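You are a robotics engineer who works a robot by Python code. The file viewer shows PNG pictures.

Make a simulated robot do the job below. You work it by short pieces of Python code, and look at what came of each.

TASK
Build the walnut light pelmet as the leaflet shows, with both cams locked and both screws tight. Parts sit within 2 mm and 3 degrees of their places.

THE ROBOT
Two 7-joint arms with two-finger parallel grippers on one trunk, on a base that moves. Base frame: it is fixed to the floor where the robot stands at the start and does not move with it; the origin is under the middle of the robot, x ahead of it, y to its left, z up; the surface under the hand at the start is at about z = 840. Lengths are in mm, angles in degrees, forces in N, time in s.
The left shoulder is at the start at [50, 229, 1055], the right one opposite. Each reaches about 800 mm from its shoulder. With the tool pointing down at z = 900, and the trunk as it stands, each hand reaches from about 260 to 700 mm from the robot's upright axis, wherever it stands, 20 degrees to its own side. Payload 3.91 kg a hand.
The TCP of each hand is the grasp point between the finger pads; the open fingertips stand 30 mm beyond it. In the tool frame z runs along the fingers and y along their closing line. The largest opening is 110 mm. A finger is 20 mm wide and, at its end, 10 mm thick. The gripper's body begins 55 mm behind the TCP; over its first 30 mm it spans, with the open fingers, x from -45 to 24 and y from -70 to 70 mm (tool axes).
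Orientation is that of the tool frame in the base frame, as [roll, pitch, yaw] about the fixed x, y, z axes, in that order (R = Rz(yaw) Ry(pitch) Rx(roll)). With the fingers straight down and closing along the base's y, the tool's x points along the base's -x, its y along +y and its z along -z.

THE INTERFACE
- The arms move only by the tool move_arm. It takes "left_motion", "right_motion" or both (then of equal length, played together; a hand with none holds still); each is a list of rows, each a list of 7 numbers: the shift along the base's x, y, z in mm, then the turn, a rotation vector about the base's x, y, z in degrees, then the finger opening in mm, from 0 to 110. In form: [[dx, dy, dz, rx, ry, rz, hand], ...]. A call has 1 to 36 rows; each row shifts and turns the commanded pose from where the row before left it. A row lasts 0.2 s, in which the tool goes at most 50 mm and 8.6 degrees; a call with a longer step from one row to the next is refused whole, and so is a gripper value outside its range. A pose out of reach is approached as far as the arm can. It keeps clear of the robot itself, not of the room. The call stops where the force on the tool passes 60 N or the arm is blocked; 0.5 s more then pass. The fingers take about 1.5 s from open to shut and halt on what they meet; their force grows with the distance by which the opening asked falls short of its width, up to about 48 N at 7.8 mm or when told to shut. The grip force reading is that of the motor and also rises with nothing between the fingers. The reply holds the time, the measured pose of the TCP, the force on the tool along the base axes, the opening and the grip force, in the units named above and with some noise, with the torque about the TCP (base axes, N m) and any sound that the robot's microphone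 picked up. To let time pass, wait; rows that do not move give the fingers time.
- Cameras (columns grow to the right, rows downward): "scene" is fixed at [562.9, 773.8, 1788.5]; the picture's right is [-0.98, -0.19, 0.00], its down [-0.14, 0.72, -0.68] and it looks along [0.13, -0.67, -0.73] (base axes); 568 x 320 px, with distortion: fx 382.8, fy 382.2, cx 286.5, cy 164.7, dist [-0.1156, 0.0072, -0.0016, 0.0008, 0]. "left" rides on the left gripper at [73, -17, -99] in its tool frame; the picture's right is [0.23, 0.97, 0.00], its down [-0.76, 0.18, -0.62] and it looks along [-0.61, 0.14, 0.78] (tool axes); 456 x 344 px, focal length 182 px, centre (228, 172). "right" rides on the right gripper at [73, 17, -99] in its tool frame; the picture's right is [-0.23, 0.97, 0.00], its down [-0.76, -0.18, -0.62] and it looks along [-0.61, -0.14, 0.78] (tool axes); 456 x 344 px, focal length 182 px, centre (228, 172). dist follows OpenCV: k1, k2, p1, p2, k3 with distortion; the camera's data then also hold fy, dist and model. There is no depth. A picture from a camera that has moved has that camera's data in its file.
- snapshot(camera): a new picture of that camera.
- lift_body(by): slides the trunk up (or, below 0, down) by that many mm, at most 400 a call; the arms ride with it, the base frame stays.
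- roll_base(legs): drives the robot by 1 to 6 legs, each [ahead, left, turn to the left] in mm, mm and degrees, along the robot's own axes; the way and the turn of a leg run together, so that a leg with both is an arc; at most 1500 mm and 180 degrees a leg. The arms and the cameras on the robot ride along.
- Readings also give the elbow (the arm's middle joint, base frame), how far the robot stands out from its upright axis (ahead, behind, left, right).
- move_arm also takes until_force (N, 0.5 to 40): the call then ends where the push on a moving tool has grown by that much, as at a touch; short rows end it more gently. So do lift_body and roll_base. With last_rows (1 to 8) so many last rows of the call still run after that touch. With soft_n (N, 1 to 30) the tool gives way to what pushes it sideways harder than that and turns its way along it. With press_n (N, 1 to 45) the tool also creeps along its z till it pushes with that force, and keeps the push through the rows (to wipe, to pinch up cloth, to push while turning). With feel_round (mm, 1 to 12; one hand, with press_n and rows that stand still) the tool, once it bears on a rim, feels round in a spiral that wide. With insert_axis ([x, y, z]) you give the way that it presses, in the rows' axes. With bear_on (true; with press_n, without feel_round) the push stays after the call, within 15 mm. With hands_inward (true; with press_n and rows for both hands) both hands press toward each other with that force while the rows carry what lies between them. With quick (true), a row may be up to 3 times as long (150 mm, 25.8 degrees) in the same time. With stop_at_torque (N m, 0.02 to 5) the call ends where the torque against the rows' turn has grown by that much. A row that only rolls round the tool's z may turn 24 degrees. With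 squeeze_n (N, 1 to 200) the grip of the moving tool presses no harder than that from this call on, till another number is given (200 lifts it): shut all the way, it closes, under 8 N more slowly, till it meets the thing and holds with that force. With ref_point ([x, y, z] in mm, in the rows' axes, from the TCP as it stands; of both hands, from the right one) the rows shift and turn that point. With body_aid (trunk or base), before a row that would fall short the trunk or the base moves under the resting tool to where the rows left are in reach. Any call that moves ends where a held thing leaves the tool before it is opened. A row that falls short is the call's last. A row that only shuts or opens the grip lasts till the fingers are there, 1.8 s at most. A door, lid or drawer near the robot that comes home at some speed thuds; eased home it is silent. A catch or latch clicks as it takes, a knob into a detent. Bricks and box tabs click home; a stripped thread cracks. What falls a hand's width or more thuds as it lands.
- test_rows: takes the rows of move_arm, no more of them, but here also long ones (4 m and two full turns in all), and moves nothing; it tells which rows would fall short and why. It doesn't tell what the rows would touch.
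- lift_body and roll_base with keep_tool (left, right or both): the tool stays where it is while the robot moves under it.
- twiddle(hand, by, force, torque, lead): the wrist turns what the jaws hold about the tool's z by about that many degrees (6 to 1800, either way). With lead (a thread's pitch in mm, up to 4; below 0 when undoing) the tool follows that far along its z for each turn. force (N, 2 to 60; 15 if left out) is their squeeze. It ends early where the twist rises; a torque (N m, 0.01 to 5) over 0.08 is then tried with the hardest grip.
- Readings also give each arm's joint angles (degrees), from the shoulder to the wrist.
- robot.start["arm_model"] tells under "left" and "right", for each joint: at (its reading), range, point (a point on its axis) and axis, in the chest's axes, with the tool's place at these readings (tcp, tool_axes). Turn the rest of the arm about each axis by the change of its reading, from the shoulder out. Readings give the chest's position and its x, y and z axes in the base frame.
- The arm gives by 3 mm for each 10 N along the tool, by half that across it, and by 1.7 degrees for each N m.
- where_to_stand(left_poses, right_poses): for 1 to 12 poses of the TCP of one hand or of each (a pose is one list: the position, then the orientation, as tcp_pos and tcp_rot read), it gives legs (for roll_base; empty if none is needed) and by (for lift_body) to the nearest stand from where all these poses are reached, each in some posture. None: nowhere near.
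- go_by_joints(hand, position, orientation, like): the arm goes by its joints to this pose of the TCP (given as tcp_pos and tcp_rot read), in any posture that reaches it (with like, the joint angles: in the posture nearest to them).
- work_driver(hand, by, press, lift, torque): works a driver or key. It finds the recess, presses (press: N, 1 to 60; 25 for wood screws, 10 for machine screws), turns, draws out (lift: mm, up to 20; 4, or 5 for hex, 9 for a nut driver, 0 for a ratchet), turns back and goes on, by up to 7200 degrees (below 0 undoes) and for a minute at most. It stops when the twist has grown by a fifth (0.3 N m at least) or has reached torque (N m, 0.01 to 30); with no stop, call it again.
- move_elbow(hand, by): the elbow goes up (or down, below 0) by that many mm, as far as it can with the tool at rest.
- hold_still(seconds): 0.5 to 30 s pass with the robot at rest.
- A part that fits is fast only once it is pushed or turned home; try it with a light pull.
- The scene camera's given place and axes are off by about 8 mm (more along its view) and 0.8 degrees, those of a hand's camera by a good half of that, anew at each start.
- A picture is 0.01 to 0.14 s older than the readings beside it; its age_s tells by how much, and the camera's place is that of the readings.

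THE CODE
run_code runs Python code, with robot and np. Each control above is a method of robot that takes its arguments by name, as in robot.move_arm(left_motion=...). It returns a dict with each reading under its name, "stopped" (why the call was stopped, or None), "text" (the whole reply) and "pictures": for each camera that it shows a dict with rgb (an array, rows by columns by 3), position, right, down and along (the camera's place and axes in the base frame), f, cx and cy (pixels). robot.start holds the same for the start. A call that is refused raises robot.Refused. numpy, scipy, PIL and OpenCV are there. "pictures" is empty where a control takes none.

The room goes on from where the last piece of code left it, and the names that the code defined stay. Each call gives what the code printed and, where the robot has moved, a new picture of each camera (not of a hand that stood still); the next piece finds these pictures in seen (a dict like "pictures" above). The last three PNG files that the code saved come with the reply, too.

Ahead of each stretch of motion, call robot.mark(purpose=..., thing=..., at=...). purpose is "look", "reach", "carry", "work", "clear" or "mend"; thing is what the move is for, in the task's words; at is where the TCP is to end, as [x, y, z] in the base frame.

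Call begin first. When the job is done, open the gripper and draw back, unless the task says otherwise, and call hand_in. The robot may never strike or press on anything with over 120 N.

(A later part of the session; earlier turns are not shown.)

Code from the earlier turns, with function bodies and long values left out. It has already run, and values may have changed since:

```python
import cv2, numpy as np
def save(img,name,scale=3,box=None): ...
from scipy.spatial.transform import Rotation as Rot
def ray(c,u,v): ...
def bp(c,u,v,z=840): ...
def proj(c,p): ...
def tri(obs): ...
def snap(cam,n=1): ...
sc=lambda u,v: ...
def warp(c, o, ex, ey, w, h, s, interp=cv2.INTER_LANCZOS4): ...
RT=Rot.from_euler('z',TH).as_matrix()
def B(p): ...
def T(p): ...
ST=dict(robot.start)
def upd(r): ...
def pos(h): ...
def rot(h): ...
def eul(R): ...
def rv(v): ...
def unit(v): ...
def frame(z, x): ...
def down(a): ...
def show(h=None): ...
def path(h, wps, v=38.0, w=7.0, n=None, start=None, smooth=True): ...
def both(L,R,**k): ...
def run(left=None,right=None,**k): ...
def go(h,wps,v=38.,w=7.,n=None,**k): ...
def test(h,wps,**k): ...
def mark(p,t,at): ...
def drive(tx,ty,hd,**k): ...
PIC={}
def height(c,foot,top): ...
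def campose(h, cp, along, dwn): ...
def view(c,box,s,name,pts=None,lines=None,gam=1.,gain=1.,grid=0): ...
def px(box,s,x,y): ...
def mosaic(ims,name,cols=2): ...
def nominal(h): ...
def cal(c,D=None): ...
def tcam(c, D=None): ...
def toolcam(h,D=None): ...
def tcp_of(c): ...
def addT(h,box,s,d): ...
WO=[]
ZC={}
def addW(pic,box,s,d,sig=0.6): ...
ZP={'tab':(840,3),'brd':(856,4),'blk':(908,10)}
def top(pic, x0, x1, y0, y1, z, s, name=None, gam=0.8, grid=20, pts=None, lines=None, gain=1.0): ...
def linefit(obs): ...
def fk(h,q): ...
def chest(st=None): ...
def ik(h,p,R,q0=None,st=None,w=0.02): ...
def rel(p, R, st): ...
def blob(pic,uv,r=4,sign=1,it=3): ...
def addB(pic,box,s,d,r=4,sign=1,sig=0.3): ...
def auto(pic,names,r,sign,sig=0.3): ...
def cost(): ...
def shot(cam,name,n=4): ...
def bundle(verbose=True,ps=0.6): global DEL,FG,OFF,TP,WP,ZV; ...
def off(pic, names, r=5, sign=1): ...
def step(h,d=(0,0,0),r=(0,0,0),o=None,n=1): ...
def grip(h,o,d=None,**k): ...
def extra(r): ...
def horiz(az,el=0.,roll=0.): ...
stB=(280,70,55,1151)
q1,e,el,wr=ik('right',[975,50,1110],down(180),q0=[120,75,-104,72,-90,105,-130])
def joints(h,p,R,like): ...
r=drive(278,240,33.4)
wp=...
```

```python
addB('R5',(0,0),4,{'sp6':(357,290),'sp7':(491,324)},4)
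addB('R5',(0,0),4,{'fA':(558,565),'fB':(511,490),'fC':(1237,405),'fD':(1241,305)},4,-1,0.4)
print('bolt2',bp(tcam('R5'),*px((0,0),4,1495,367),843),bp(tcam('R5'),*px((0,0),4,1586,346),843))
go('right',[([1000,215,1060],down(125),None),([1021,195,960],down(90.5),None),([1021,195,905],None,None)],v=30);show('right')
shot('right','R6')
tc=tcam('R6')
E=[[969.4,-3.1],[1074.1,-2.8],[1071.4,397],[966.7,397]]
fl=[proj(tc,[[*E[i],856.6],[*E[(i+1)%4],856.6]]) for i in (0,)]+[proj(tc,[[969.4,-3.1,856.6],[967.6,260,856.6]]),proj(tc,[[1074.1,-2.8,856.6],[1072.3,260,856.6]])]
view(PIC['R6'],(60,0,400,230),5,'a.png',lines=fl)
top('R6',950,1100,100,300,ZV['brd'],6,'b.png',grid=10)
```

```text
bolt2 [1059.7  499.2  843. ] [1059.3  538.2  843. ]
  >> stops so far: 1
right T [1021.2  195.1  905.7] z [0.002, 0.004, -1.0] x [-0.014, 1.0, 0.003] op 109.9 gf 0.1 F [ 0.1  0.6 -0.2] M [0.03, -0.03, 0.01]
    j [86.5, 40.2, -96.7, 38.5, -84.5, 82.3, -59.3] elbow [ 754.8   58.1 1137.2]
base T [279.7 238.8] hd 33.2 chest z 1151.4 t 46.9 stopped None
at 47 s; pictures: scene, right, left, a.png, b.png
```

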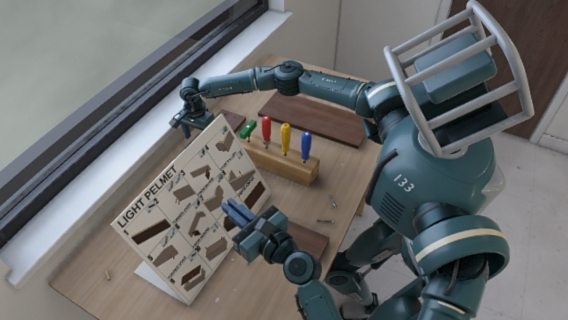

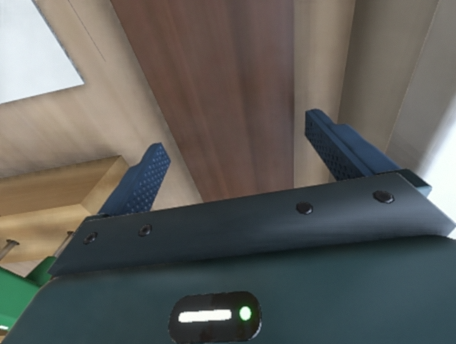

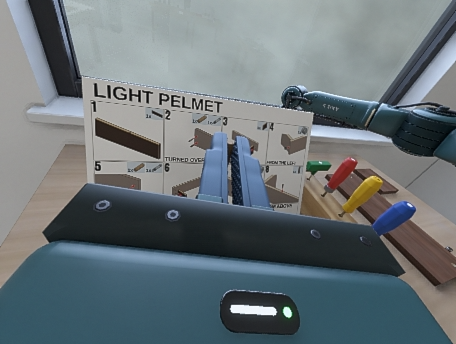

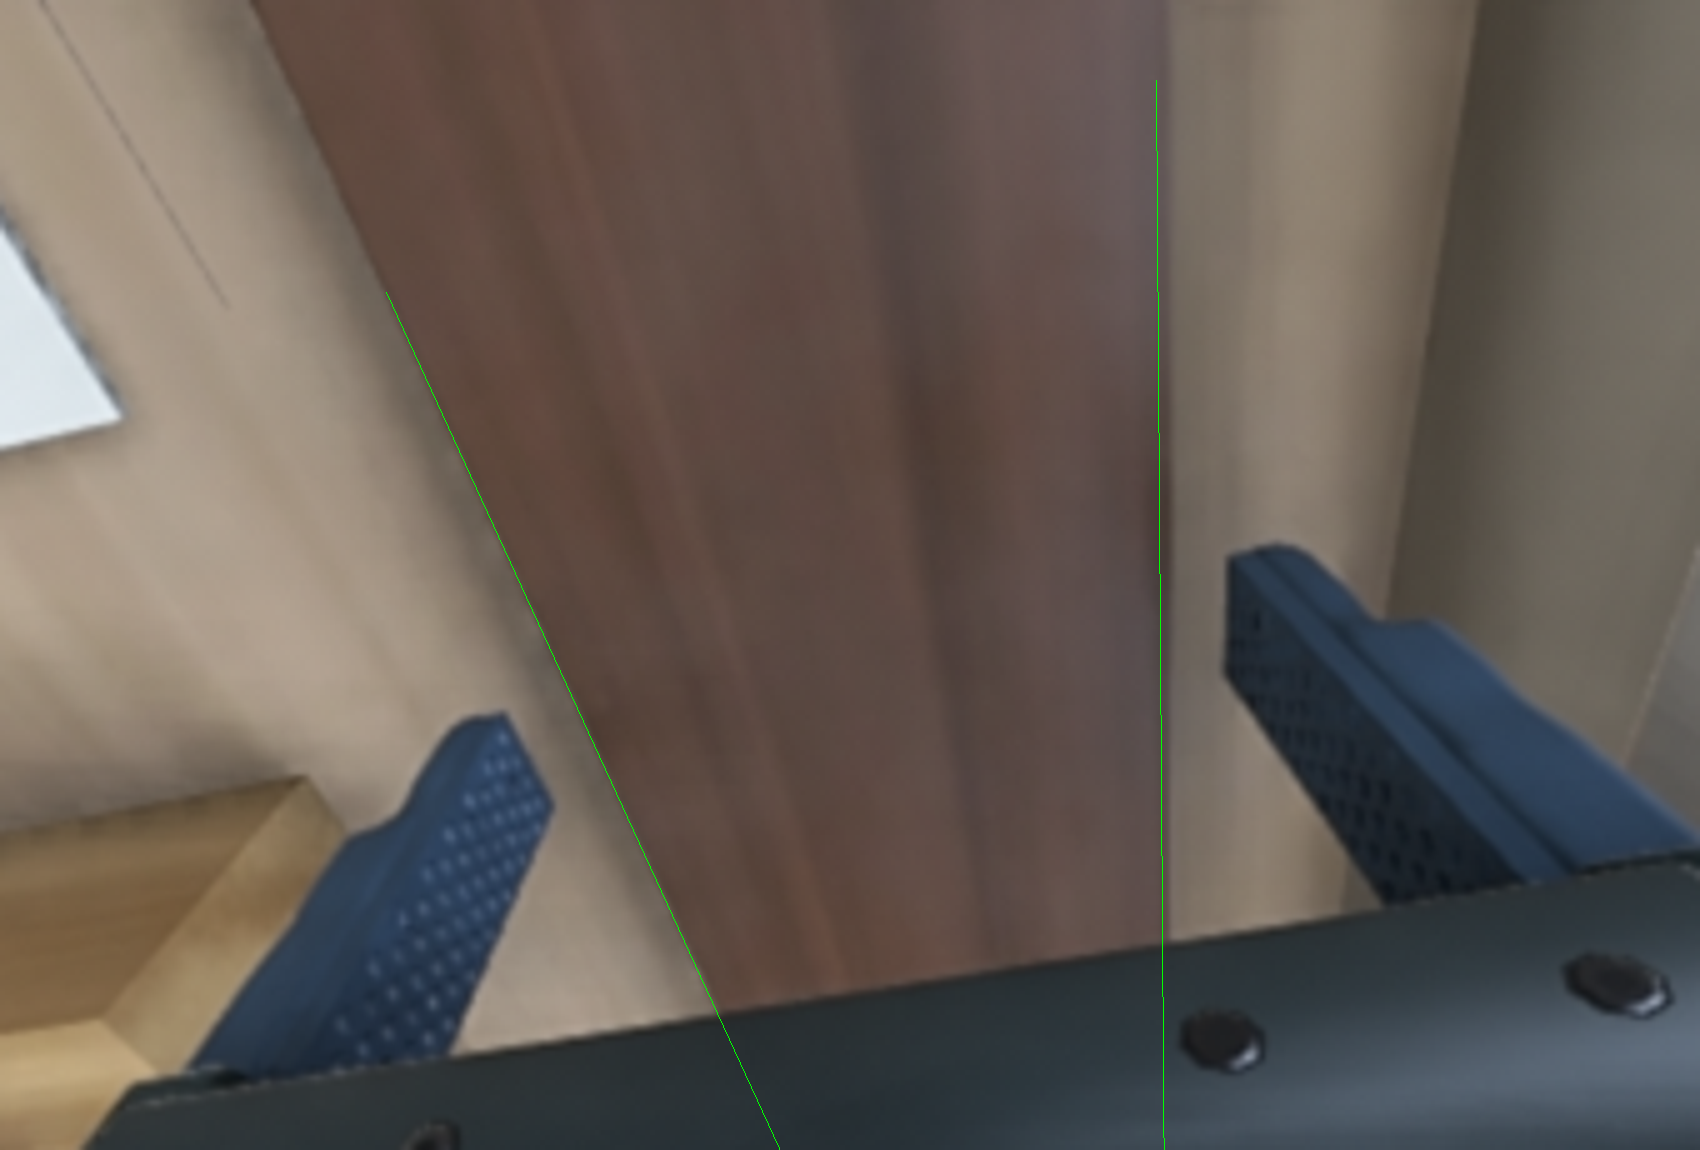

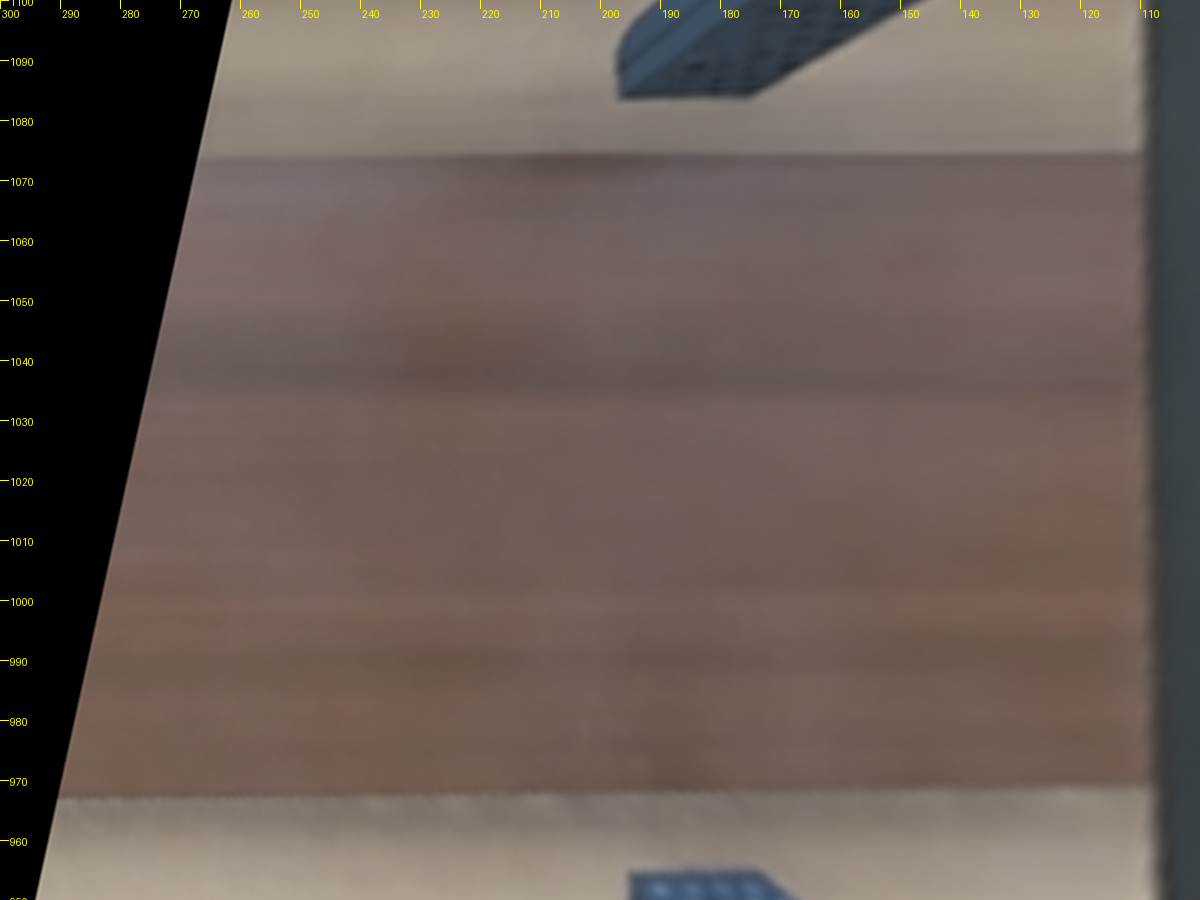

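```python
r=go('right',[([1021.2,196,871.5],None,None)],v=5,until_force=5);show('right')
if not r['stopped']:
    grip('right',0);show('right')
    mark('carry','front board (fascia)',[662,30,871])
    r=run(right=step('right',(0,0,30),n=3));show('right')
```

```text
>> stops so far: 1
right T [1021.4  196.6  870.8] z [0.002, 0.004, -1.0] x [-0.014, 1.0, 0.003] op 109.9 gf 0.1 F [ 0.4  0.3 -0.1] M [-0.02, 0.04, 0.0]
    j [82.7, 38.6, -96.5, 35.8, -84.2, 78.9, -60.6] elbow [ 757.6   63.1 1114.9]
base T [279.7 238.8] hd 33.2 chest z 1151.4 t 49.1 stopped None
  >> stops so far: 1
right T [1021.2  196.5  870.6] z [-0.0, 0.002, -1.0] x [-0.005, 1.0, 0.002] op 106.9 gf 47.7 F [-2.3 -0.8  0.5] M [-0.05, -0.19, -0.03]
    j [82.7, 38.7, -96.5, 36.0, -84.3, 78.8, -60.0] elbow [ 757.6   63.1 1114.9]
base T [279.7 238.8] hd 33.2 chest z 1151.4 t 50.2 stopped None
  >> stops so far: 1
right T [1020.2  194.6  899.2] z [-0.0, 0.002, -1.0] x [-0.005, 1.0, 0.002] op 106.9 gf 48.0 F [ 0.3  1.  -4.8] M [-0.01, -0.0, 0.01]
    j [85.9, 40.4, -96.4, 39.1, -84.9, 81.8, -58.6] elbow [ 756.    55.5 1130.6]
base T [279.7 238.8] hd 33.2 chest z 1151.2 t 51.3 stopped None
at 51 s; pictures: scene, right, left
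```

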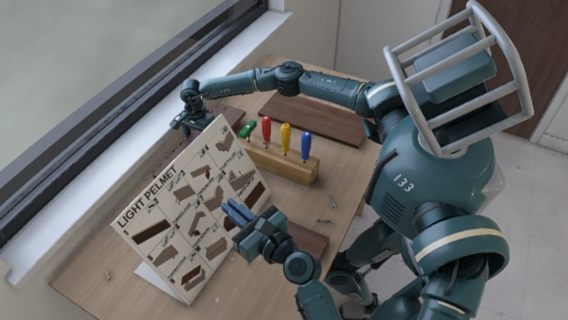

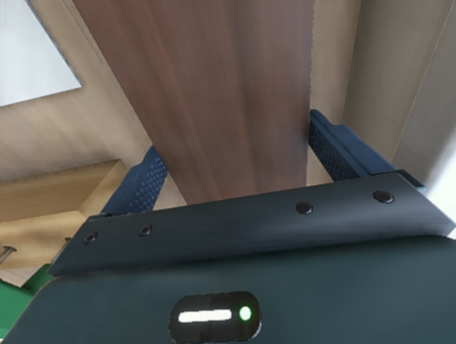

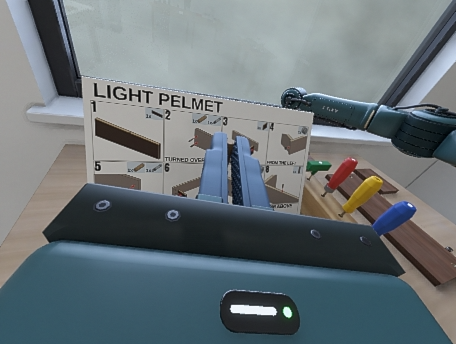

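```python
def extra(r):
    for l in r['text'].split('\n'):
        key=l.split(':')[0]
        if key.startswith(('left_','right_','chest','stands','robot x','trunk travel','stopped in','left joints','right joints','stops so far')) or key=='t': continue
        print('  >>',l)
wp=[([1012,195,1060],None,None),([965,190,1170],None,None)]
test('right',wp)
go('right',wp,v=30);show('right')
stS=(60,-20,20,1055)
if pos('right')[2]>1160:
    r=drive(*stS[:3]);show()
```

```text
every row is in reach
right T [ 964.9  191.3 1172.6] z [-0.0, 0.002, -1.0] x [-0.005, 1.0, 0.002] op 106.9 gf 47.7 F [-0.   0.1 -4.8] M [-0.05, -0.01, -0.01]
    j [115.8, 43.5, -95.9, 49.8, -83.2, 111.1, -50.4] elbow [ 739.5   25.6 1247.6]
base T [279.7 238.8] hd 33.2 chest z 1150.1 t 53.9 stopped None
left T [ 481.7  181.8 1128.5] z [0.873, -0.488, -0.002] x [0.002, -0.0, 1.0] op 6.0 gf 48.2 F [-0.3  0.   0. ] M [-0.02, 0.03, 0.0]
    j [64.9, 52.7, -66.2, 130.0, -163.7, 26.3, 61.8] elbow [ 122.7  499.  1073.1]
right T [ 717.9 -220.  1170.3] z [0.0, 0.002, -1.0] x [0.22, 0.976, 0.002] op 106.9 gf 48.0 F [-0.6 -0.3 -5.4] M [0.03, 0.01, -0.02]
    j [115.8, 43.6, -95.9, 50.0, -83.2, 111.0, -50.3] elbow [ 459.3 -329.4 1254.2]
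base T [ 61.4 -20.5] hd 20.6 chest z 1150.4 t 56.5 stopped None
at 56 s; pictures: scene, right, left
```

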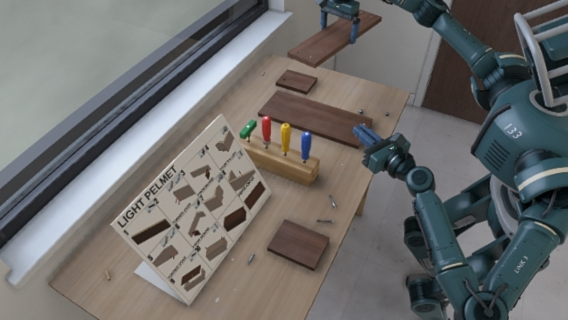

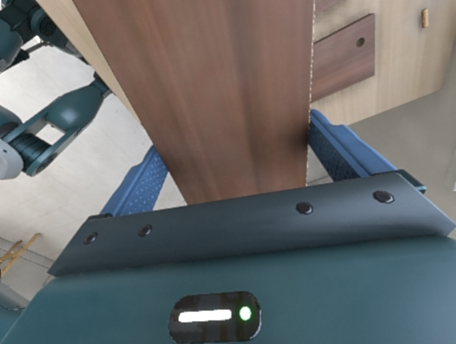

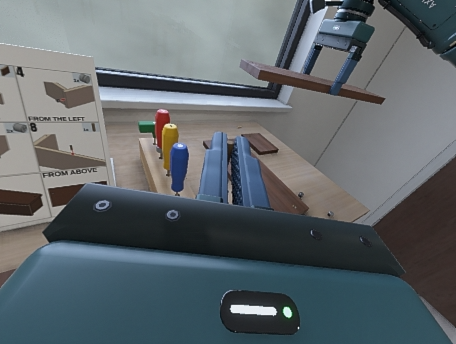

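```python
mark('carry','front board (fascia)',[663,32,871])
upd(robot.lift_body(by=-95))
wp=[([690,-110,1040],down(15),None),([665,30,960],down(0.5),None),([663,32,882],None,None)]
test('right',wp)
go('right',wp,v=30,w=6);show('right')
r=go('right',[([663,32,866],down(0.5),None)],v=3,until_force=7);show('right')
```

```text
every row is in reach
right T [664.1  31.8 880.2] z [-0.003, -0.0, -1.0] x [1.0, 0.005, -0.003] op 106.9 gf 47.9 F [-0.6 -0.7 -5.1] M [0.01, -0.04, -0.02]
    j [96.8, 23.8, -99.5, 64.2, -81.3, 86.9, 59.6] elbow [ 499.7 -219.6 1086.1]
base T [ 61.1 -20.8] hd 20.6 chest z 1055.0 t 63.5 stopped None
STOP stopped in row 7 (right hand): the force on the tool changed by as much as was asked; the commanded pose now lies on the row's line, as far along as the tool got
right T [663.   33.3 870.7] z [0.0, -0.0, -1.0] x [1.0, 0.019, 0.0] op 106.9 gf 48.1 F [ 0.3  0.1 -5. ] M [-0.01, 0.04, 0.01]
    j [95.9, 24.1, -99.8, 65.0, -82.1, 85.5, 59.6] elbow [ 495.2 -219.8 1080.7]
base T [ 61.1 -20.8] hd 20.6 chest z 1055.0 t 65.6 stopped stopped in row 7 (right hand): the force on the tool changed by as much as was asked; the commanded pose now lies on the row's line, as far along as the tool got
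at 66 s; pictures: scene, right, left
```

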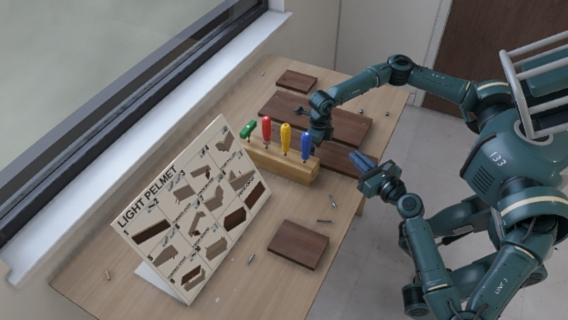

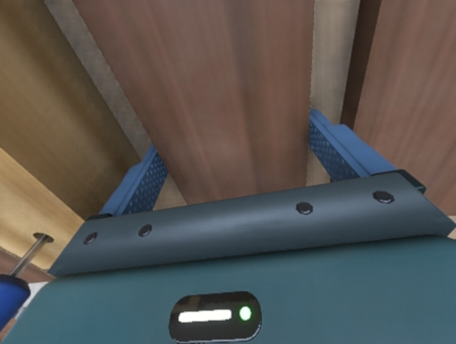

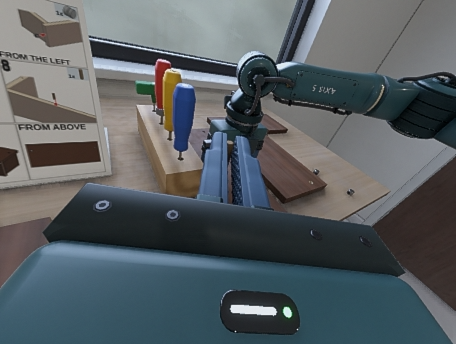

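```python
run(right=step('right',(0,0,-0.8)));show('right')
mark('clear','front board (fascia)',[560,-60,960])
grip('right',110)
def tilt(az,t,caz):
    # fingers lean by t toward azimuth az; camera side roughly toward azimuth caz
    a=np.radians(az);ax=np.array([np.sin(a),-np.cos(a),0]);return RT@rv(ax*t)@RT.T@down(caz)
RV=tilt(90,20,-90);print((RT.T@RV).round(2).tolist())
HL=horiz(-20)
wr=[([663,33,925],None,None),([600,-10,960],down(-30),None),([490,-75,945],RV,70)]
wl=[([440,120,990],horiz(-22),None),([425,30,915],HL,None)]
test('right',wr);test('left',wl)
print(ik('right',[490,-75,945],RV),ik('left',[459,12,870],HL))
```

```text
right T [662.9  33.5 870.7] z [0.0, -0.0, -1.0] x [1.0, 0.017, 0.0] op 106.9 gf 48.2 F [ 0.1 -0.9 -3. ] M [-0.18, 0.39, 0.14]
    j [95.9, 24.0, -99.8, 65.0, -82.1, 85.5, 59.6] elbow [ 495.2 -219.8 1080.7]
base T [ 61.1 -20.8] hd 20.6 chest z 1055.0 t 65.9 stopped None
[[0.0, -1.0, 0.0], [-0.94, -0.0, 0.34], [-0.34, -0.0, -0.94]]
every row is in reach
left hand would fall short: row 2 (row 2: the arm would meet the robot's body; short by 103.0 mm and 2.0 degrees; another posture of the arm reaches the last pose; with body_aid the robot looks for a place from which the rows are in reach)
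(array([108.1,  66.6, -96.4, 124.7, -74.3,  74.8, 168.3]), 0.0, array([ 412.1, -429.1, 1096.7]), array([ 490. , -139.9, 1123.6])) (array([ -17.1,  -17. ,  -35.7,  119.7, -164. ,   29.3,  -37.7]), 0.1, array([ -2.9,  91. , 770.2]), array([280.5,  77.1, 870. ]))
at 67 s; pictures: scene, right
```

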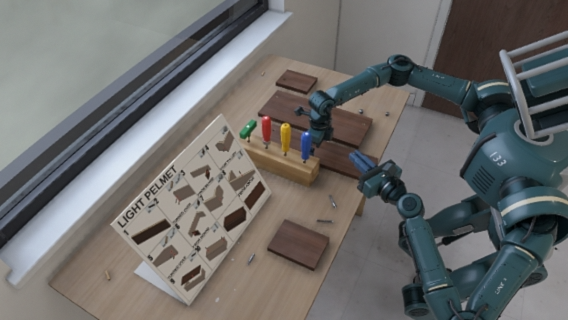

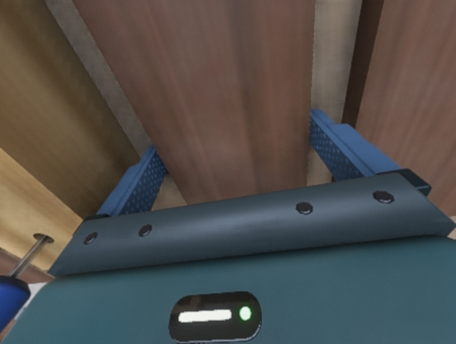

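```python
def simj(h,q1,n=7):
    q0=np.array(ST[h+'_joint angles']);c,Rc=chest()
    for f in np.linspace(0,1,n):
        a,b,pts=fk(h,q0+f*(q1-q0));print('  ',Rc@a+c,np.round(Rc@b[:,2],2).tolist(),np.round(Rc@b[:,0],2).tolist(),'el',Rc@pts[3]+c,'wr',Rc@pts[5]+c)
RV=tilt(100,25,-78)
wr=[([663,33,925],None,None),([590,-20,950],down(-30),None),([505,-70,918],RV,60)]
test('right',wr);print(ik('right',[505,-70,918],RV))
for seed in ([30,30,-65,125,-35,-55,-110],[50,30,-80,125,-20,-55,-110]):
    q1,e,el,w_=ik('left',[425,25,930],HL,q0=seed);print(q1,e,el,w_);simj('left',q1)
    print(ik('left',[459,12,870],HL,q0=q1))
```

```text
every row is in reach
(array([103. ,  67.2, -98.1, 120.1, -71.9,  68.7, 149. ]), 0.0, array([ 413. , -430.4, 1083.4]), array([ 519. , -149. , 1090.2]))
[  34.4   19.6  -75.5  133.   -29.3  -58.5 -120.9] 0.0 [159.  352.2 811.7] [246.5  90.  930. ]
   [ 479.8  183.5 1034.8] [0.87, -0.49, -0.0] [0.0, -0.0, 1.0] el [119.1 497.2 976.2] wr [ 313.6  275.7 1035.3]
   [ 435.    99.7 1013.6] [0.64, -0.77, 0.04] [-0.07, -0.01, 1.0] el [136.6 481.7 948.6] wr [ 313.   245.1 1006.4]
   [ 394.5   52.4 1031. ] [0.46, -0.85, 0.26] [-0.21, 0.18, 0.96] el [149.9 462.5 919.8] wr [307.1 213.6 981.2]
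   [ 383.1   41.7 1055.4] [0.46, -0.74, 0.5] [-0.33, 0.38, 0.86] el [158.7 439.6 890.7] wr [296.7 181.7 960.4]
   [ 401.2   48.6 1053. ] [0.62, -0.53, 0.57] [-0.39, 0.42, 0.82] el [163.1 413.4 862.3] wr [282.5 150.  944.7]
   [ 425.7   48.3 1007.8] [0.84, -0.37, 0.39] [-0.29, 0.28, 0.91] el [163.1 384.2 835.7] wr [265.4 119.2 934.5]
   [425.  25. 930.] [0.94, -0.34, 0.0] [-0.0, 0.0, 1.0] el [159.  352.2 811.7] wr [246.5  90.  930. ]
(array([  30.8,   17.7,  -76.4,  119.7,  -38.4,  -47.9, -113. ]), 0.0, array([148.7, 337.7, 798.7]), array([280.5,  77. , 870. ]))
[  44.5   21.3  -83.6  133.   -30.2  -63.4 -111.1] 0.0 [189.9 373.  845.7] [246.5  90.  930. ]
   [ 479.8  183.5 1034.8] [0.87, -0.49, -0.0] [0.0, -0.0, 1.0] el [119.1 497.2 976.2] wr [ 313.6  275.7 1035.3]
   [ 433.6   98.2 1015.9] [0.63, -0.77, 0.04] [-0.06, 0.0, 1.0] el [138.1 483.4 954.5] wr [ 313.4  245.1 1008.6]
   [ 391.7   50.2 1034.3] [0.44, -0.86, 0.26] [-0.19, 0.19, 0.96] el [154.4 466.5 932.1] wr [308.1 213.6 985. ]
   [ 379.6   38.2 1059.1] [0.43, -0.76, 0.5] [-0.29, 0.4, 0.87] el [167.7 446.9 909.5] wr [298.2 181.7 964.9]
   [ 398.2   43.2 1057. ] [0.6, -0.56, 0.57] [-0.35, 0.45, 0.82] el [178.1 424.6 887.2] wr [284.2 150.1 948.9]
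   [ 424.1   42.7 1011.2] [0.83, -0.4, 0.39] [-0.28, 0.31, 0.91] el [185.5 399.9 865.8] wr [266.8 119.3 937.2]
   [425.  25. 930.] [0.94, -0.34, -0.0] [0.0, -0.0, 1.0] el [189.9 373.  845.7] wr [246.5  90.  930. ]
(array([  40.9,   19.2,  -85.6,  119.7,  -39.2,  -54.1, -102.9]), 0.0, array([182.5, 358.4, 829.9]), array([280.5,  77. , 870. ]))
at 67 s; pictures: scene
```

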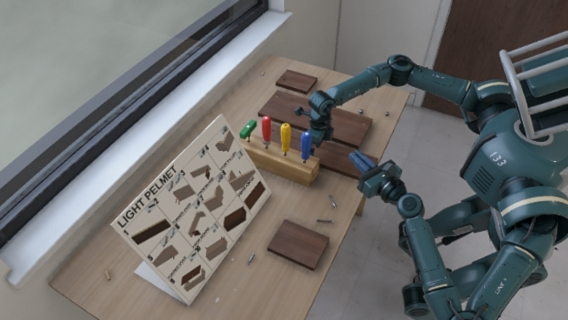

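```python
mark('clear','front board (fascia)',[505,-70,918])
go('right',wr,v=30);show('right')
mark('carry','dowel',[425,25,915])
q1,e,el,w_=ik('left',[425,25,915],HL,q0=[44,21,-84,130,-30,-60,-111])
joints('left',[425,25,915],HL,q1);show('left')
shot('left','L8');shot('right','R7')
view(PIC['L8'],(100,40,380,220),6,'a.png',gam=0.8);view(PIC['R7'],(40,0,340,220),6,'b.png',gam=0.8)
```

```text
right T [504.6 -70.5 916.2] z [-0.072, 0.417, -0.906] x [0.184, -0.887, -0.423] op 59.6 gf 0.2 F [0.2 0.4 0.2] M [0.0, 0.03, -0.01]
    j [102.5, 66.9, -97.1, 120.1, -72.0, 69.1, 149.7] elbow [ 413.2 -426.9 1080.5]
base T [ 61.1 -20.8] hd 20.6 chest z 1052.2 t 71.1 stopped None
code35:6: UserWarning: Gimbal lock detected. Setting third angle to zero since it is not possible to uniquely determine all angles.
  joints('left',[425,25,915],HL,q1);show('left')
Traceback (most recent call last):
  File "code35", line 6, in <module>
    joints('left',[425,25,915],HL,q1);show('left')
    ~~~~~~^^^^^^^^^^^^^^^^^^^^^^^^^^^
  File "code26", line 9, in joints
    r=upd(robot.go_by_joints(hand=h,position=[float(a) for a in B(p)],orientation=[float(a) for a in eul(R)],like=[float(a) for a in like]));extra(r);return r
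          ~~~~~~~~~~~~~~~~~~^^^^^^^^^^^^^^^^^^^^^^^^^^^^^^^^^^^^^^^^^^^^^^^^^^^^^^^^^^^^^^^^^^^^^^^^^^^^^^^^^^^^^^^^^^^^^^^^^^^^^^^^^^^^^^^
Refused: it found no way there; nothing moved
at 71 s; pictures: scene, right
```

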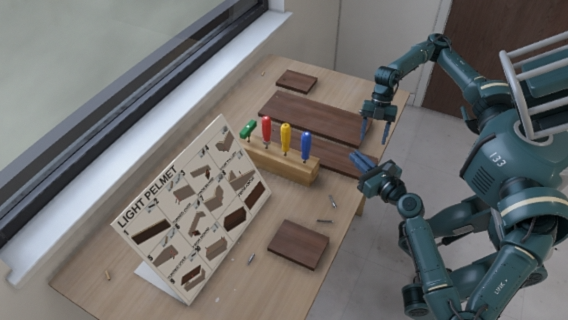

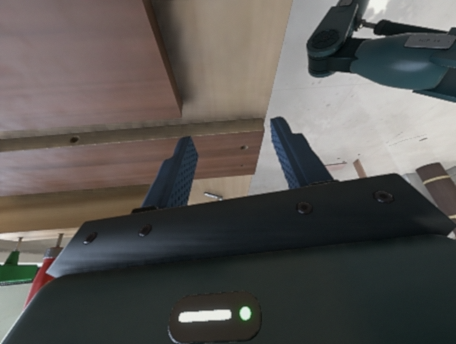

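```python
import warnings;warnings.filterwarnings('ignore')
shot('right','R7')
for pp in([450,50,960],[470,90,990],[480,130,1010]):
    q1,e,el,w_=ik('left',pp,HL,q0=[50,25,-84,125,-30,-50,-111]);print(pp,q1,e,el,w_)
    try:
        joints('left',pp,HL,q1);break
    except robot.Refused as ex: print(ex)
show('left')
test('left',[([435,20,900],HL,None),([459,12,885],HL,None),([459,12,868],HL,None)])
```

```text
[450, 50, 960] [  51.7   24.4  -78.9  133.4  -20.   -61.6 -110.9] 0.0 [203.9 395.5 875.2] [271.5 115.  960. ]
it found no way there; nothing moved
[470, 90, 990] [  58.7   31.5  -75.   133.6  -10.3  -56.6 -109.3] 0.0 [198.3 430.6 914.1] [291.5 155.  990. ]
it found no way there; nothing moved
[480, 130, 1010] [  63.7   39.2  -73.   133.5   -3.7  -50.2 -107.5] 0.0 [177.5 461.3 945.6] [ 301.5  195.  1010. ]
it found no way there; nothing moved
left T [ 482.2  181.  1034.6] z [0.869, -0.494, -0.001] x [0.002, 0.0, 1.0] op 6.0 gf 48.4 F [-0.1 -0.9 -0.8] M [-0.0, 0.04, -0.03]
    j [65.2, 52.7, -66.2, 130.0, -163.3, 26.4, 61.7] elbow [123.  499.5 974.7]
base T [ 61.1 -20.8] hd 20.6 chest z 1052.2 t 71.1 stopped None
left hand would fall short: row 1, 2 (row 1: the arm would meet the robot's body; short by 6.0 mm and 0.0 degrees; another posture of the arm reaches the last pose; with body_aid the robot looks for a place from which the rows are in reach)
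at 71 s; pictures: scene
```

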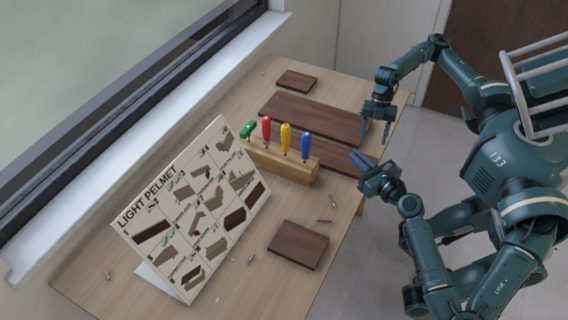

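```python
print(eul(HL),np.abs(Rot.from_euler('xyz',eul(HL),degrees=True).as_matrix()-HL).max())
shot('right','R7')
def dpose(az,hole,dz,back=0):
    R=horiz(az);return np.array(hole)-(RT.T@R)@np.array([-25,0,26.5+back])+[0,0,dz],R
hole=np.array([484,3,856.])
for az in(-20,-30,-40,-50):
    p,R=dpose(az,hole,-12);p2,_=dpose(az,hole,25,25)
    print(az,end=' ');test('left',[(p2,R,None),(p,R,None)])
    print(robot.where_to_stand(left_poses=[list(B(p))+list(eul(R))])['text'])
view(PIC['R7'],(40,60,340,220),6,'b.png',gam=0.8)
```

```text
[143.7 -90.    0. ] 1.5265566588595902e-16
-20 left hand would fall short: row 1, 2 (row 1: the arm would meet the robot's body; short by 6.0 mm and 0.0 degrees; another posture of the arm reaches the last pose; with body_aid the robot looks for a place from which the rows are in reach)
legs: []
by: 0.0
-30 left hand would fall short: row 2 (row 2: the arm would meet the robot's body; short by 25.0 mm and 0.0 degrees; another posture of the arm reaches the last pose; with body_aid the robot looks for a place from which the rows are in reach)
legs: []
by: 0.0
-40 every row is in reach
legs: []
by: 0.0
-50 every row is in reach
legs: []
by: 0.0
at 71 s; pictures: scene, b.png
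```

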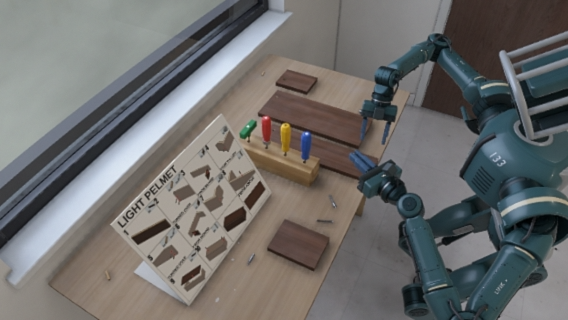

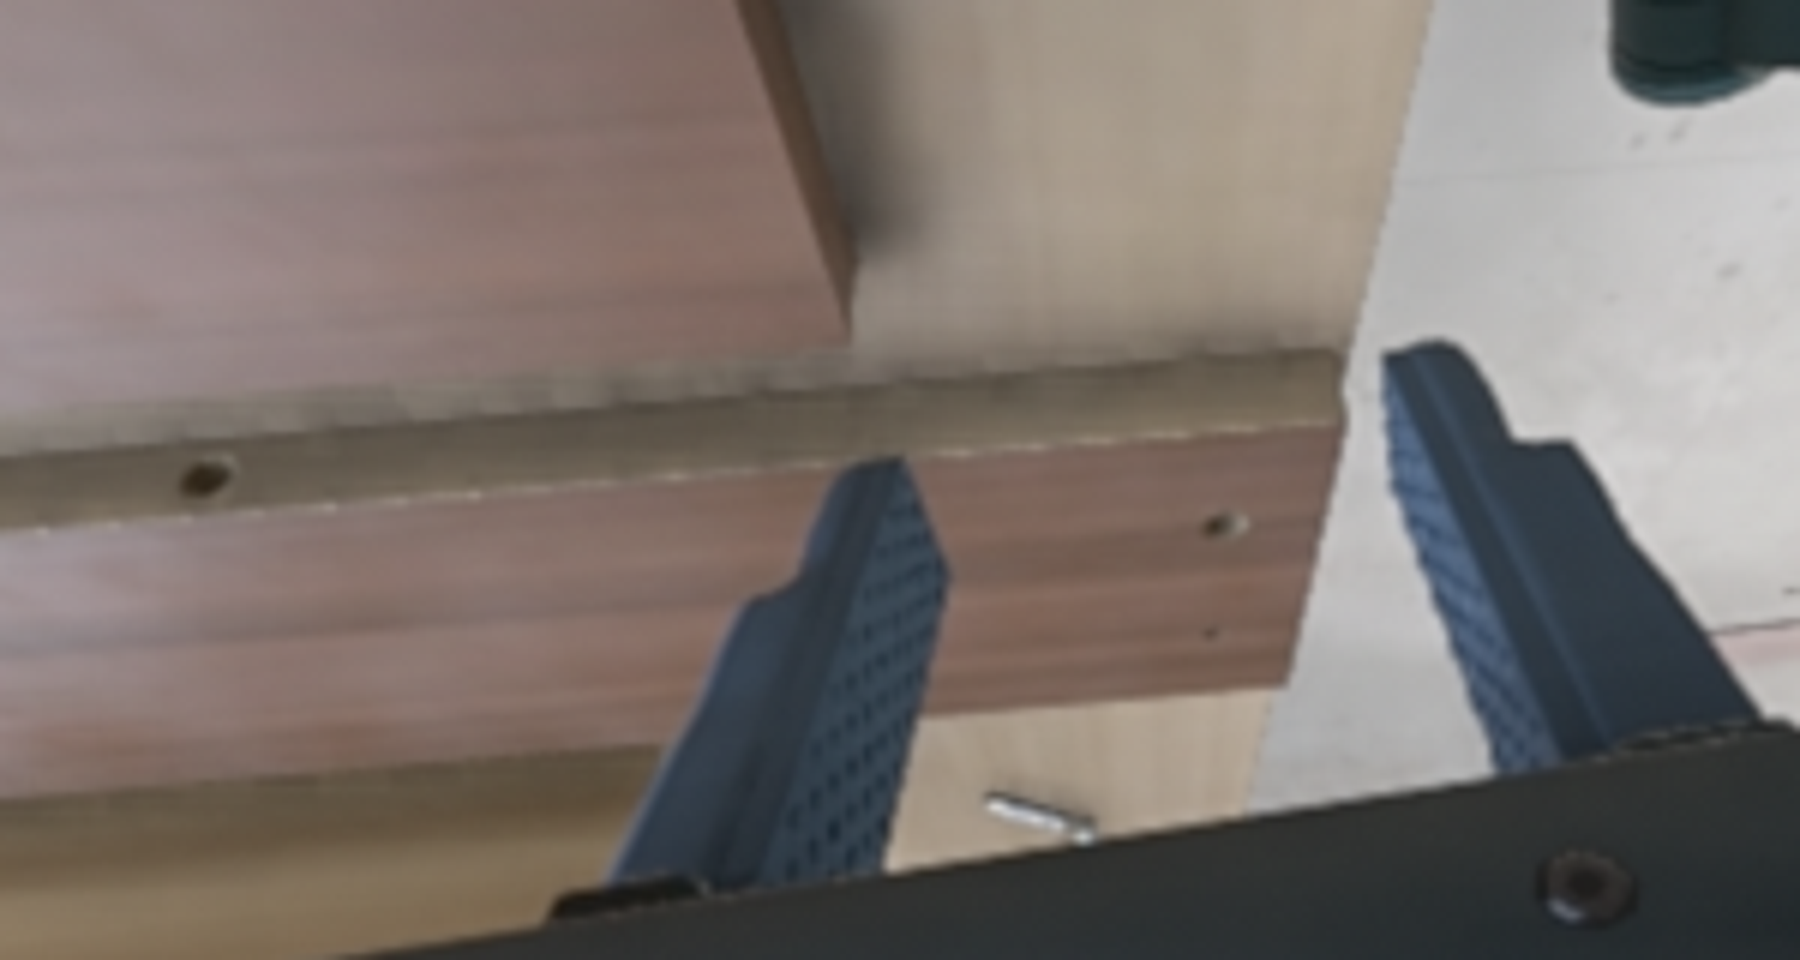

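```python
c=tcam('R7');bx=(40,60)
for z in(855.5,857.5):
    print(z,[bp(c,*px(bx,6,u,v),z) for u,v in[(1224,523),(1212,632),(1343,419),(1285,686),(900,455),(10,533)]])
print('bottom',bp(c,*px(bx,6,1340,350),839.5),bp(c,*px(bx,6,900,378),839.5),'edge',bp(c,*px(bx,6,1432,3),839.5),bp(c,*px(bx,6,1252,815),839.5))
HL=horiz(-40)
p2,_=dpose(-40,hole,22,22);print(p2,ik('left',p2,HL),ik('left',dpose(-40,hole,-12)[0],HL))
mark('carry','dowel',p2)
go('left',[([450,90,960],horiz(-38),None),(p2,HL,None)],v=28);show('left')
shot('left','L8');shot('right','R8')
view(PIC['L8'],(130,40,350,220),6,'a.png',gam=0.8);view(PIC['R8'],(160,60,340,220),8,'b.png',gam=0.8)
```

```text
855.5 [array([484.4,   4.6, 855.5]), array([484.2,  49.3, 855.5]), array([465.6, -24.7, 855.5]), array([463.1,  81.8, 855.5]), array([542.8, -23.2, 855.5]), array([697. , -18.8, 855.5])]
857.5 [array([484.9,   1.7, 857.5]), array([484.6,  45.6, 857.5]), array([466.4, -27.2, 857.5]), array([463.9,  77.6, 857.5]), array([542.3, -25.7, 857.5]), array([693.9, -21.3, 857.5])]
bottom [463.4 -24.3 839.5] [542.7 -24.7 839.5] edge [461.8 -87.1 839.5] [456.  230.7 839.5]
[446.8  34.2 903. ] (array([  24.2,   23.8,  -55.9,  125.1, -164. ,   26.3,   19. ]), 0.0, array([109.6, 359.7, 792.1]), array([301.3, 156.3, 903. ])) (array([  22.2,   20.3,  -57.1,  117.5, -164. ,   20.9,   14.6]), 0.0, array([109.3, 340. , 781.7]), array([318.2, 142.2, 869. ]))
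left T [447.7  33.8 900.5] z [0.769, -0.639, -0.0] x [-0.002, -0.003, 1.0] op 6.0 gf 48.4 F [-0.1 -0.1 -0.9] M [0.01, -0.03, -0.02]
    j [22.8, 23.6, -55.5, 125.0, -165.1, 26.0, 18.6] elbow [107.7 359.2 791.2]
base T [ 61.1 -20.8] hd 20.6 chest z 1055.0 t 73.3 stopped None
at 73 s; pictures: scene, left, a.png, b.png
```

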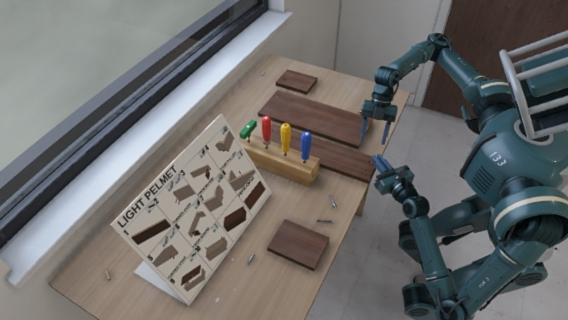

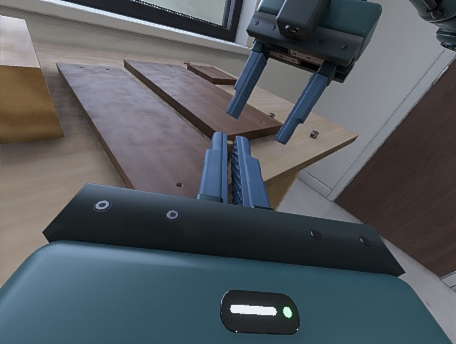

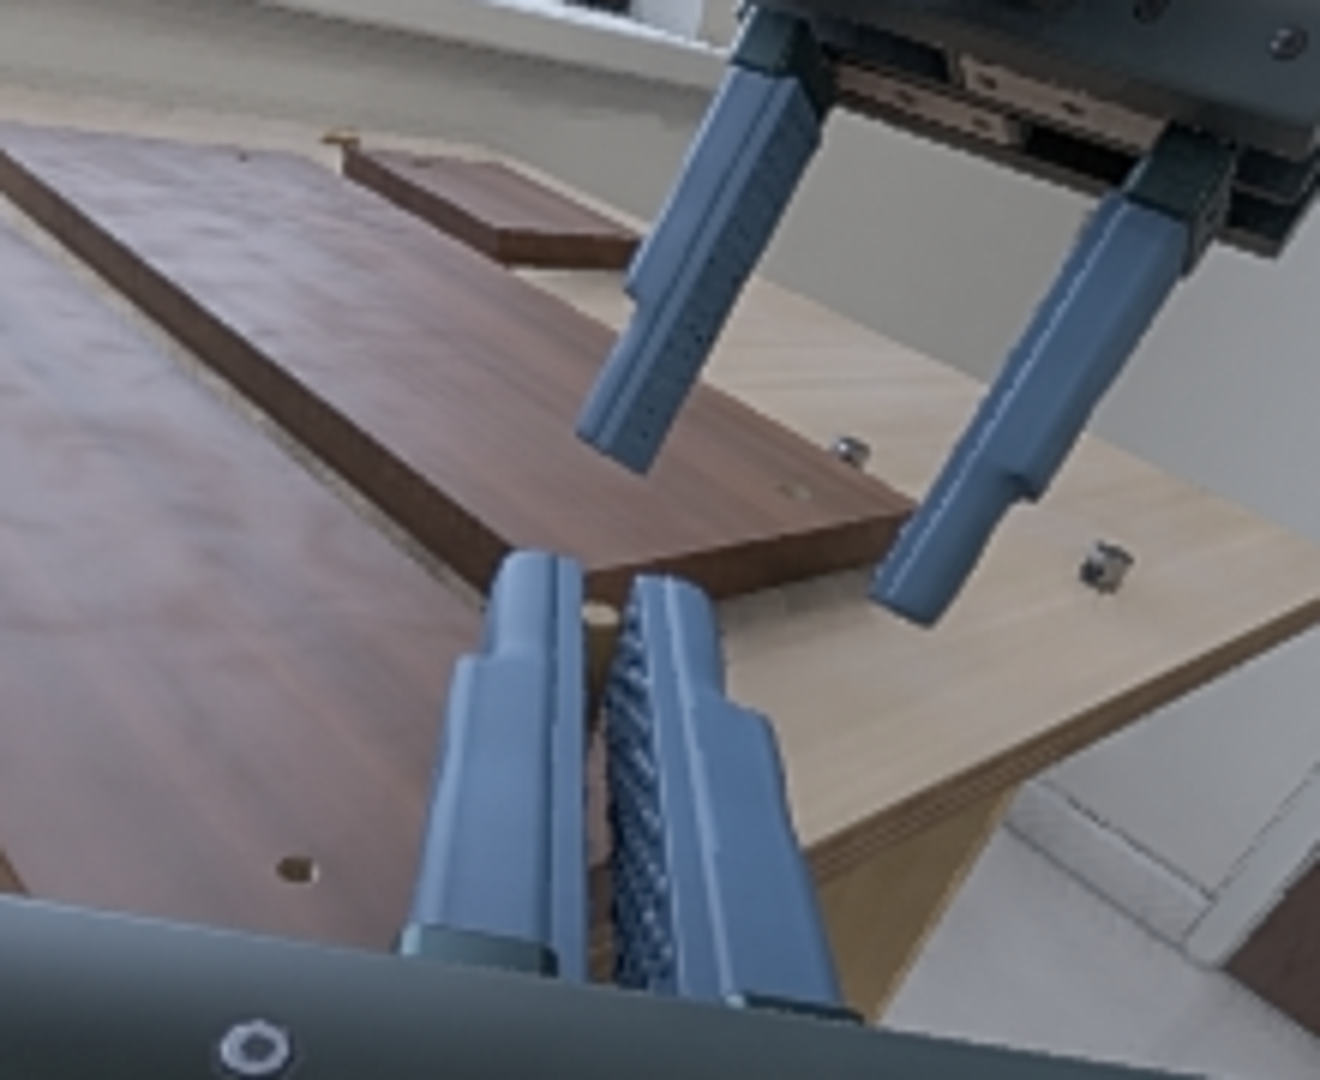

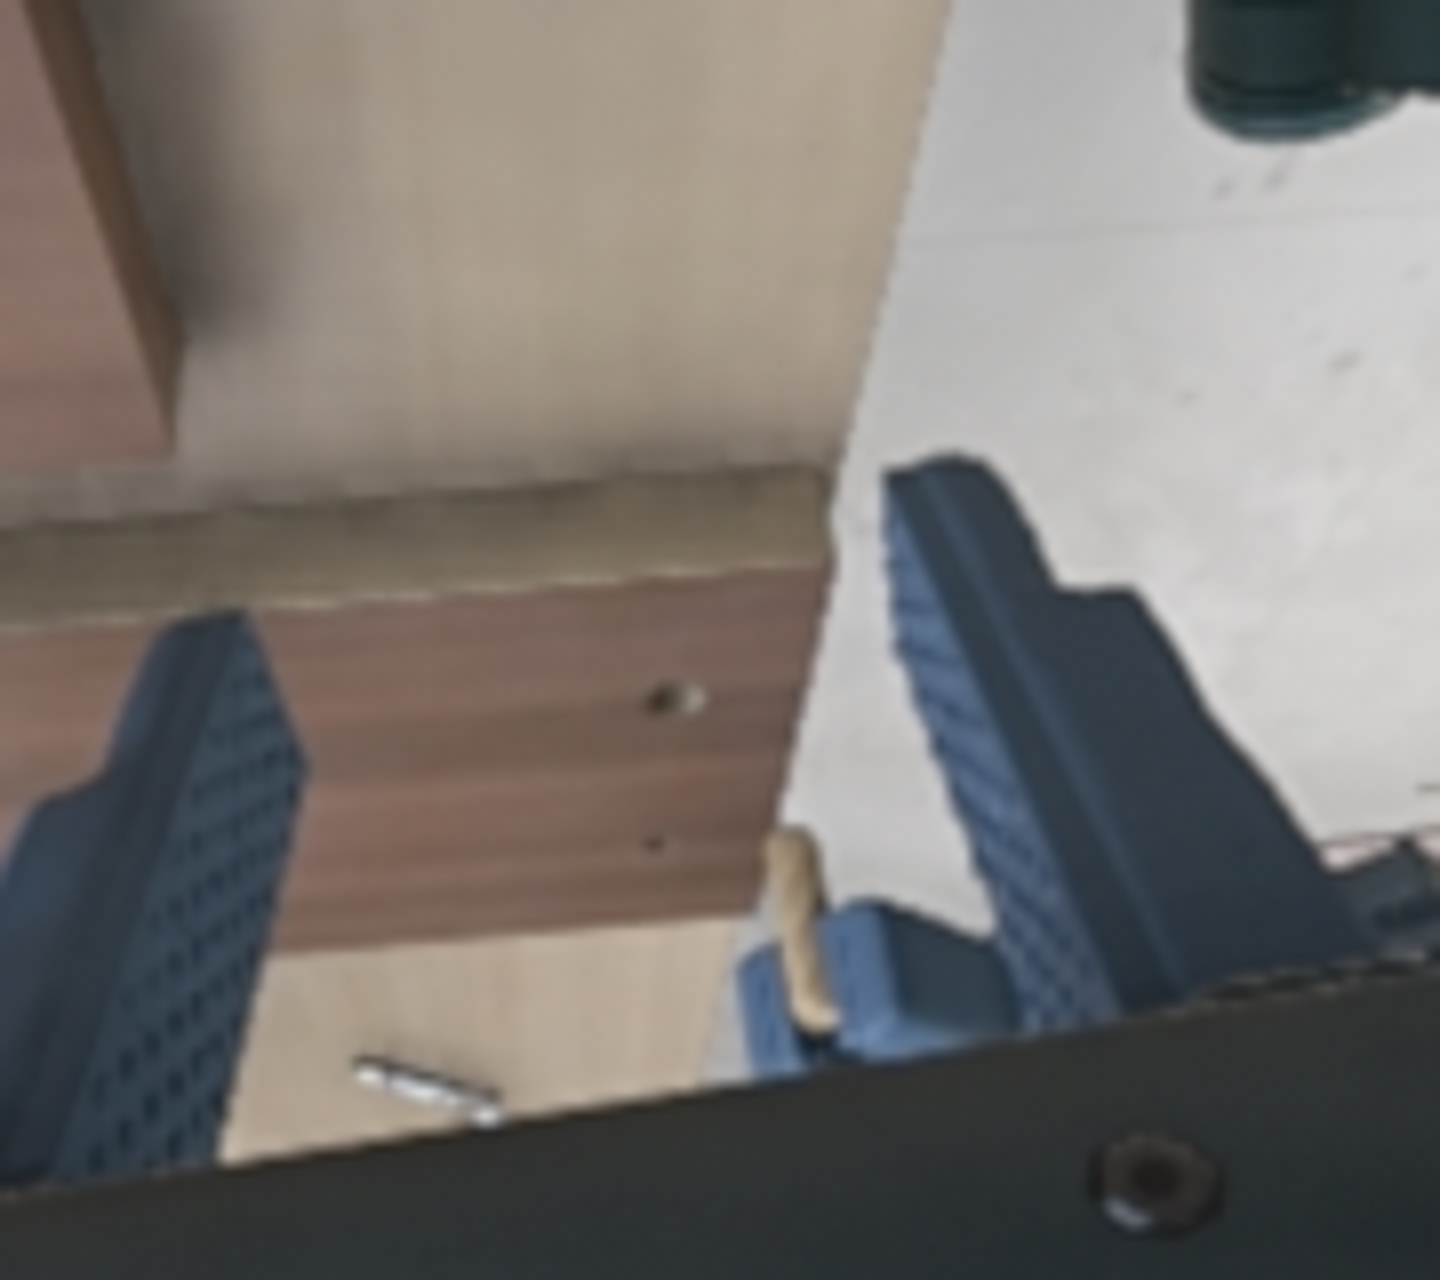

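```python
ZP['brd']=(855.6,0.4)
def inhand(h,p): return T(pos(h))+np.atleast_2d(np.array(p,float))@(RT.T@rot(h)).T
def circ(c,ax,r,n=24):
    ax=unit(ax);a=unit(np.cross(ax,[0.3,0.5,0.81]));b=np.cross(ax,a);t=np.linspace(0,2*np.pi,n+1)[:,None];return np.array(c)+r*(np.cos(t)*a+np.sin(t)*b)
def fingers(h,op):
    return [inhand(h,[[10,s*op/2,0],[10,s*op/2,30],[-10,s*op/2,30],[-10,s*op/2,0]]) for s in(-1,1)]+[inhand(h,[[10,s*op/2,30],[10,s*(op/2+10),30],[-10,s*(op/2+10),30],[-10,s*op/2,30]]) for s in(-1,1)]
c=tcam('R8');hA=np.array([484.4,4.6,855.6]);hB=np.array([484.2,49.3,855.6])
xl=(RT.T@rot('left'))[:,0]
Ls=fingers('left',7)+[circ(inhand('left',[x,0,26.5])[0],xl,4) for x in(5,-25)]+[circ(hA,[0,0,1],4),circ(hB,[0,0,1],2.5)]
a=view(PIC['R8'],(230,135,300,205),12,None,gam=0.8,lines=[proj(c,l) for l in Ls])
c=tcam('L8');Ls=fingers('right',60.5)
b=view(PIC['L8'],(215,85,305,155),10,None,gam=0.8,lines=[proj(c,l) for l in Ls])
d=view(PIC['L8'],(165,165,245,205),12,None,gam=0.8,lines=[proj(c,l) for l in [circ(hA,[0,0,1],4),circ(hB,[0,0,1],2.5)]])
mosaic([a,b,d],'a.png')
print(bp(c,*px((130,40),6,298,869),855.6))
```

```text
[487.1  47.1 855.6]
at 73 s; pictures: a.png
```

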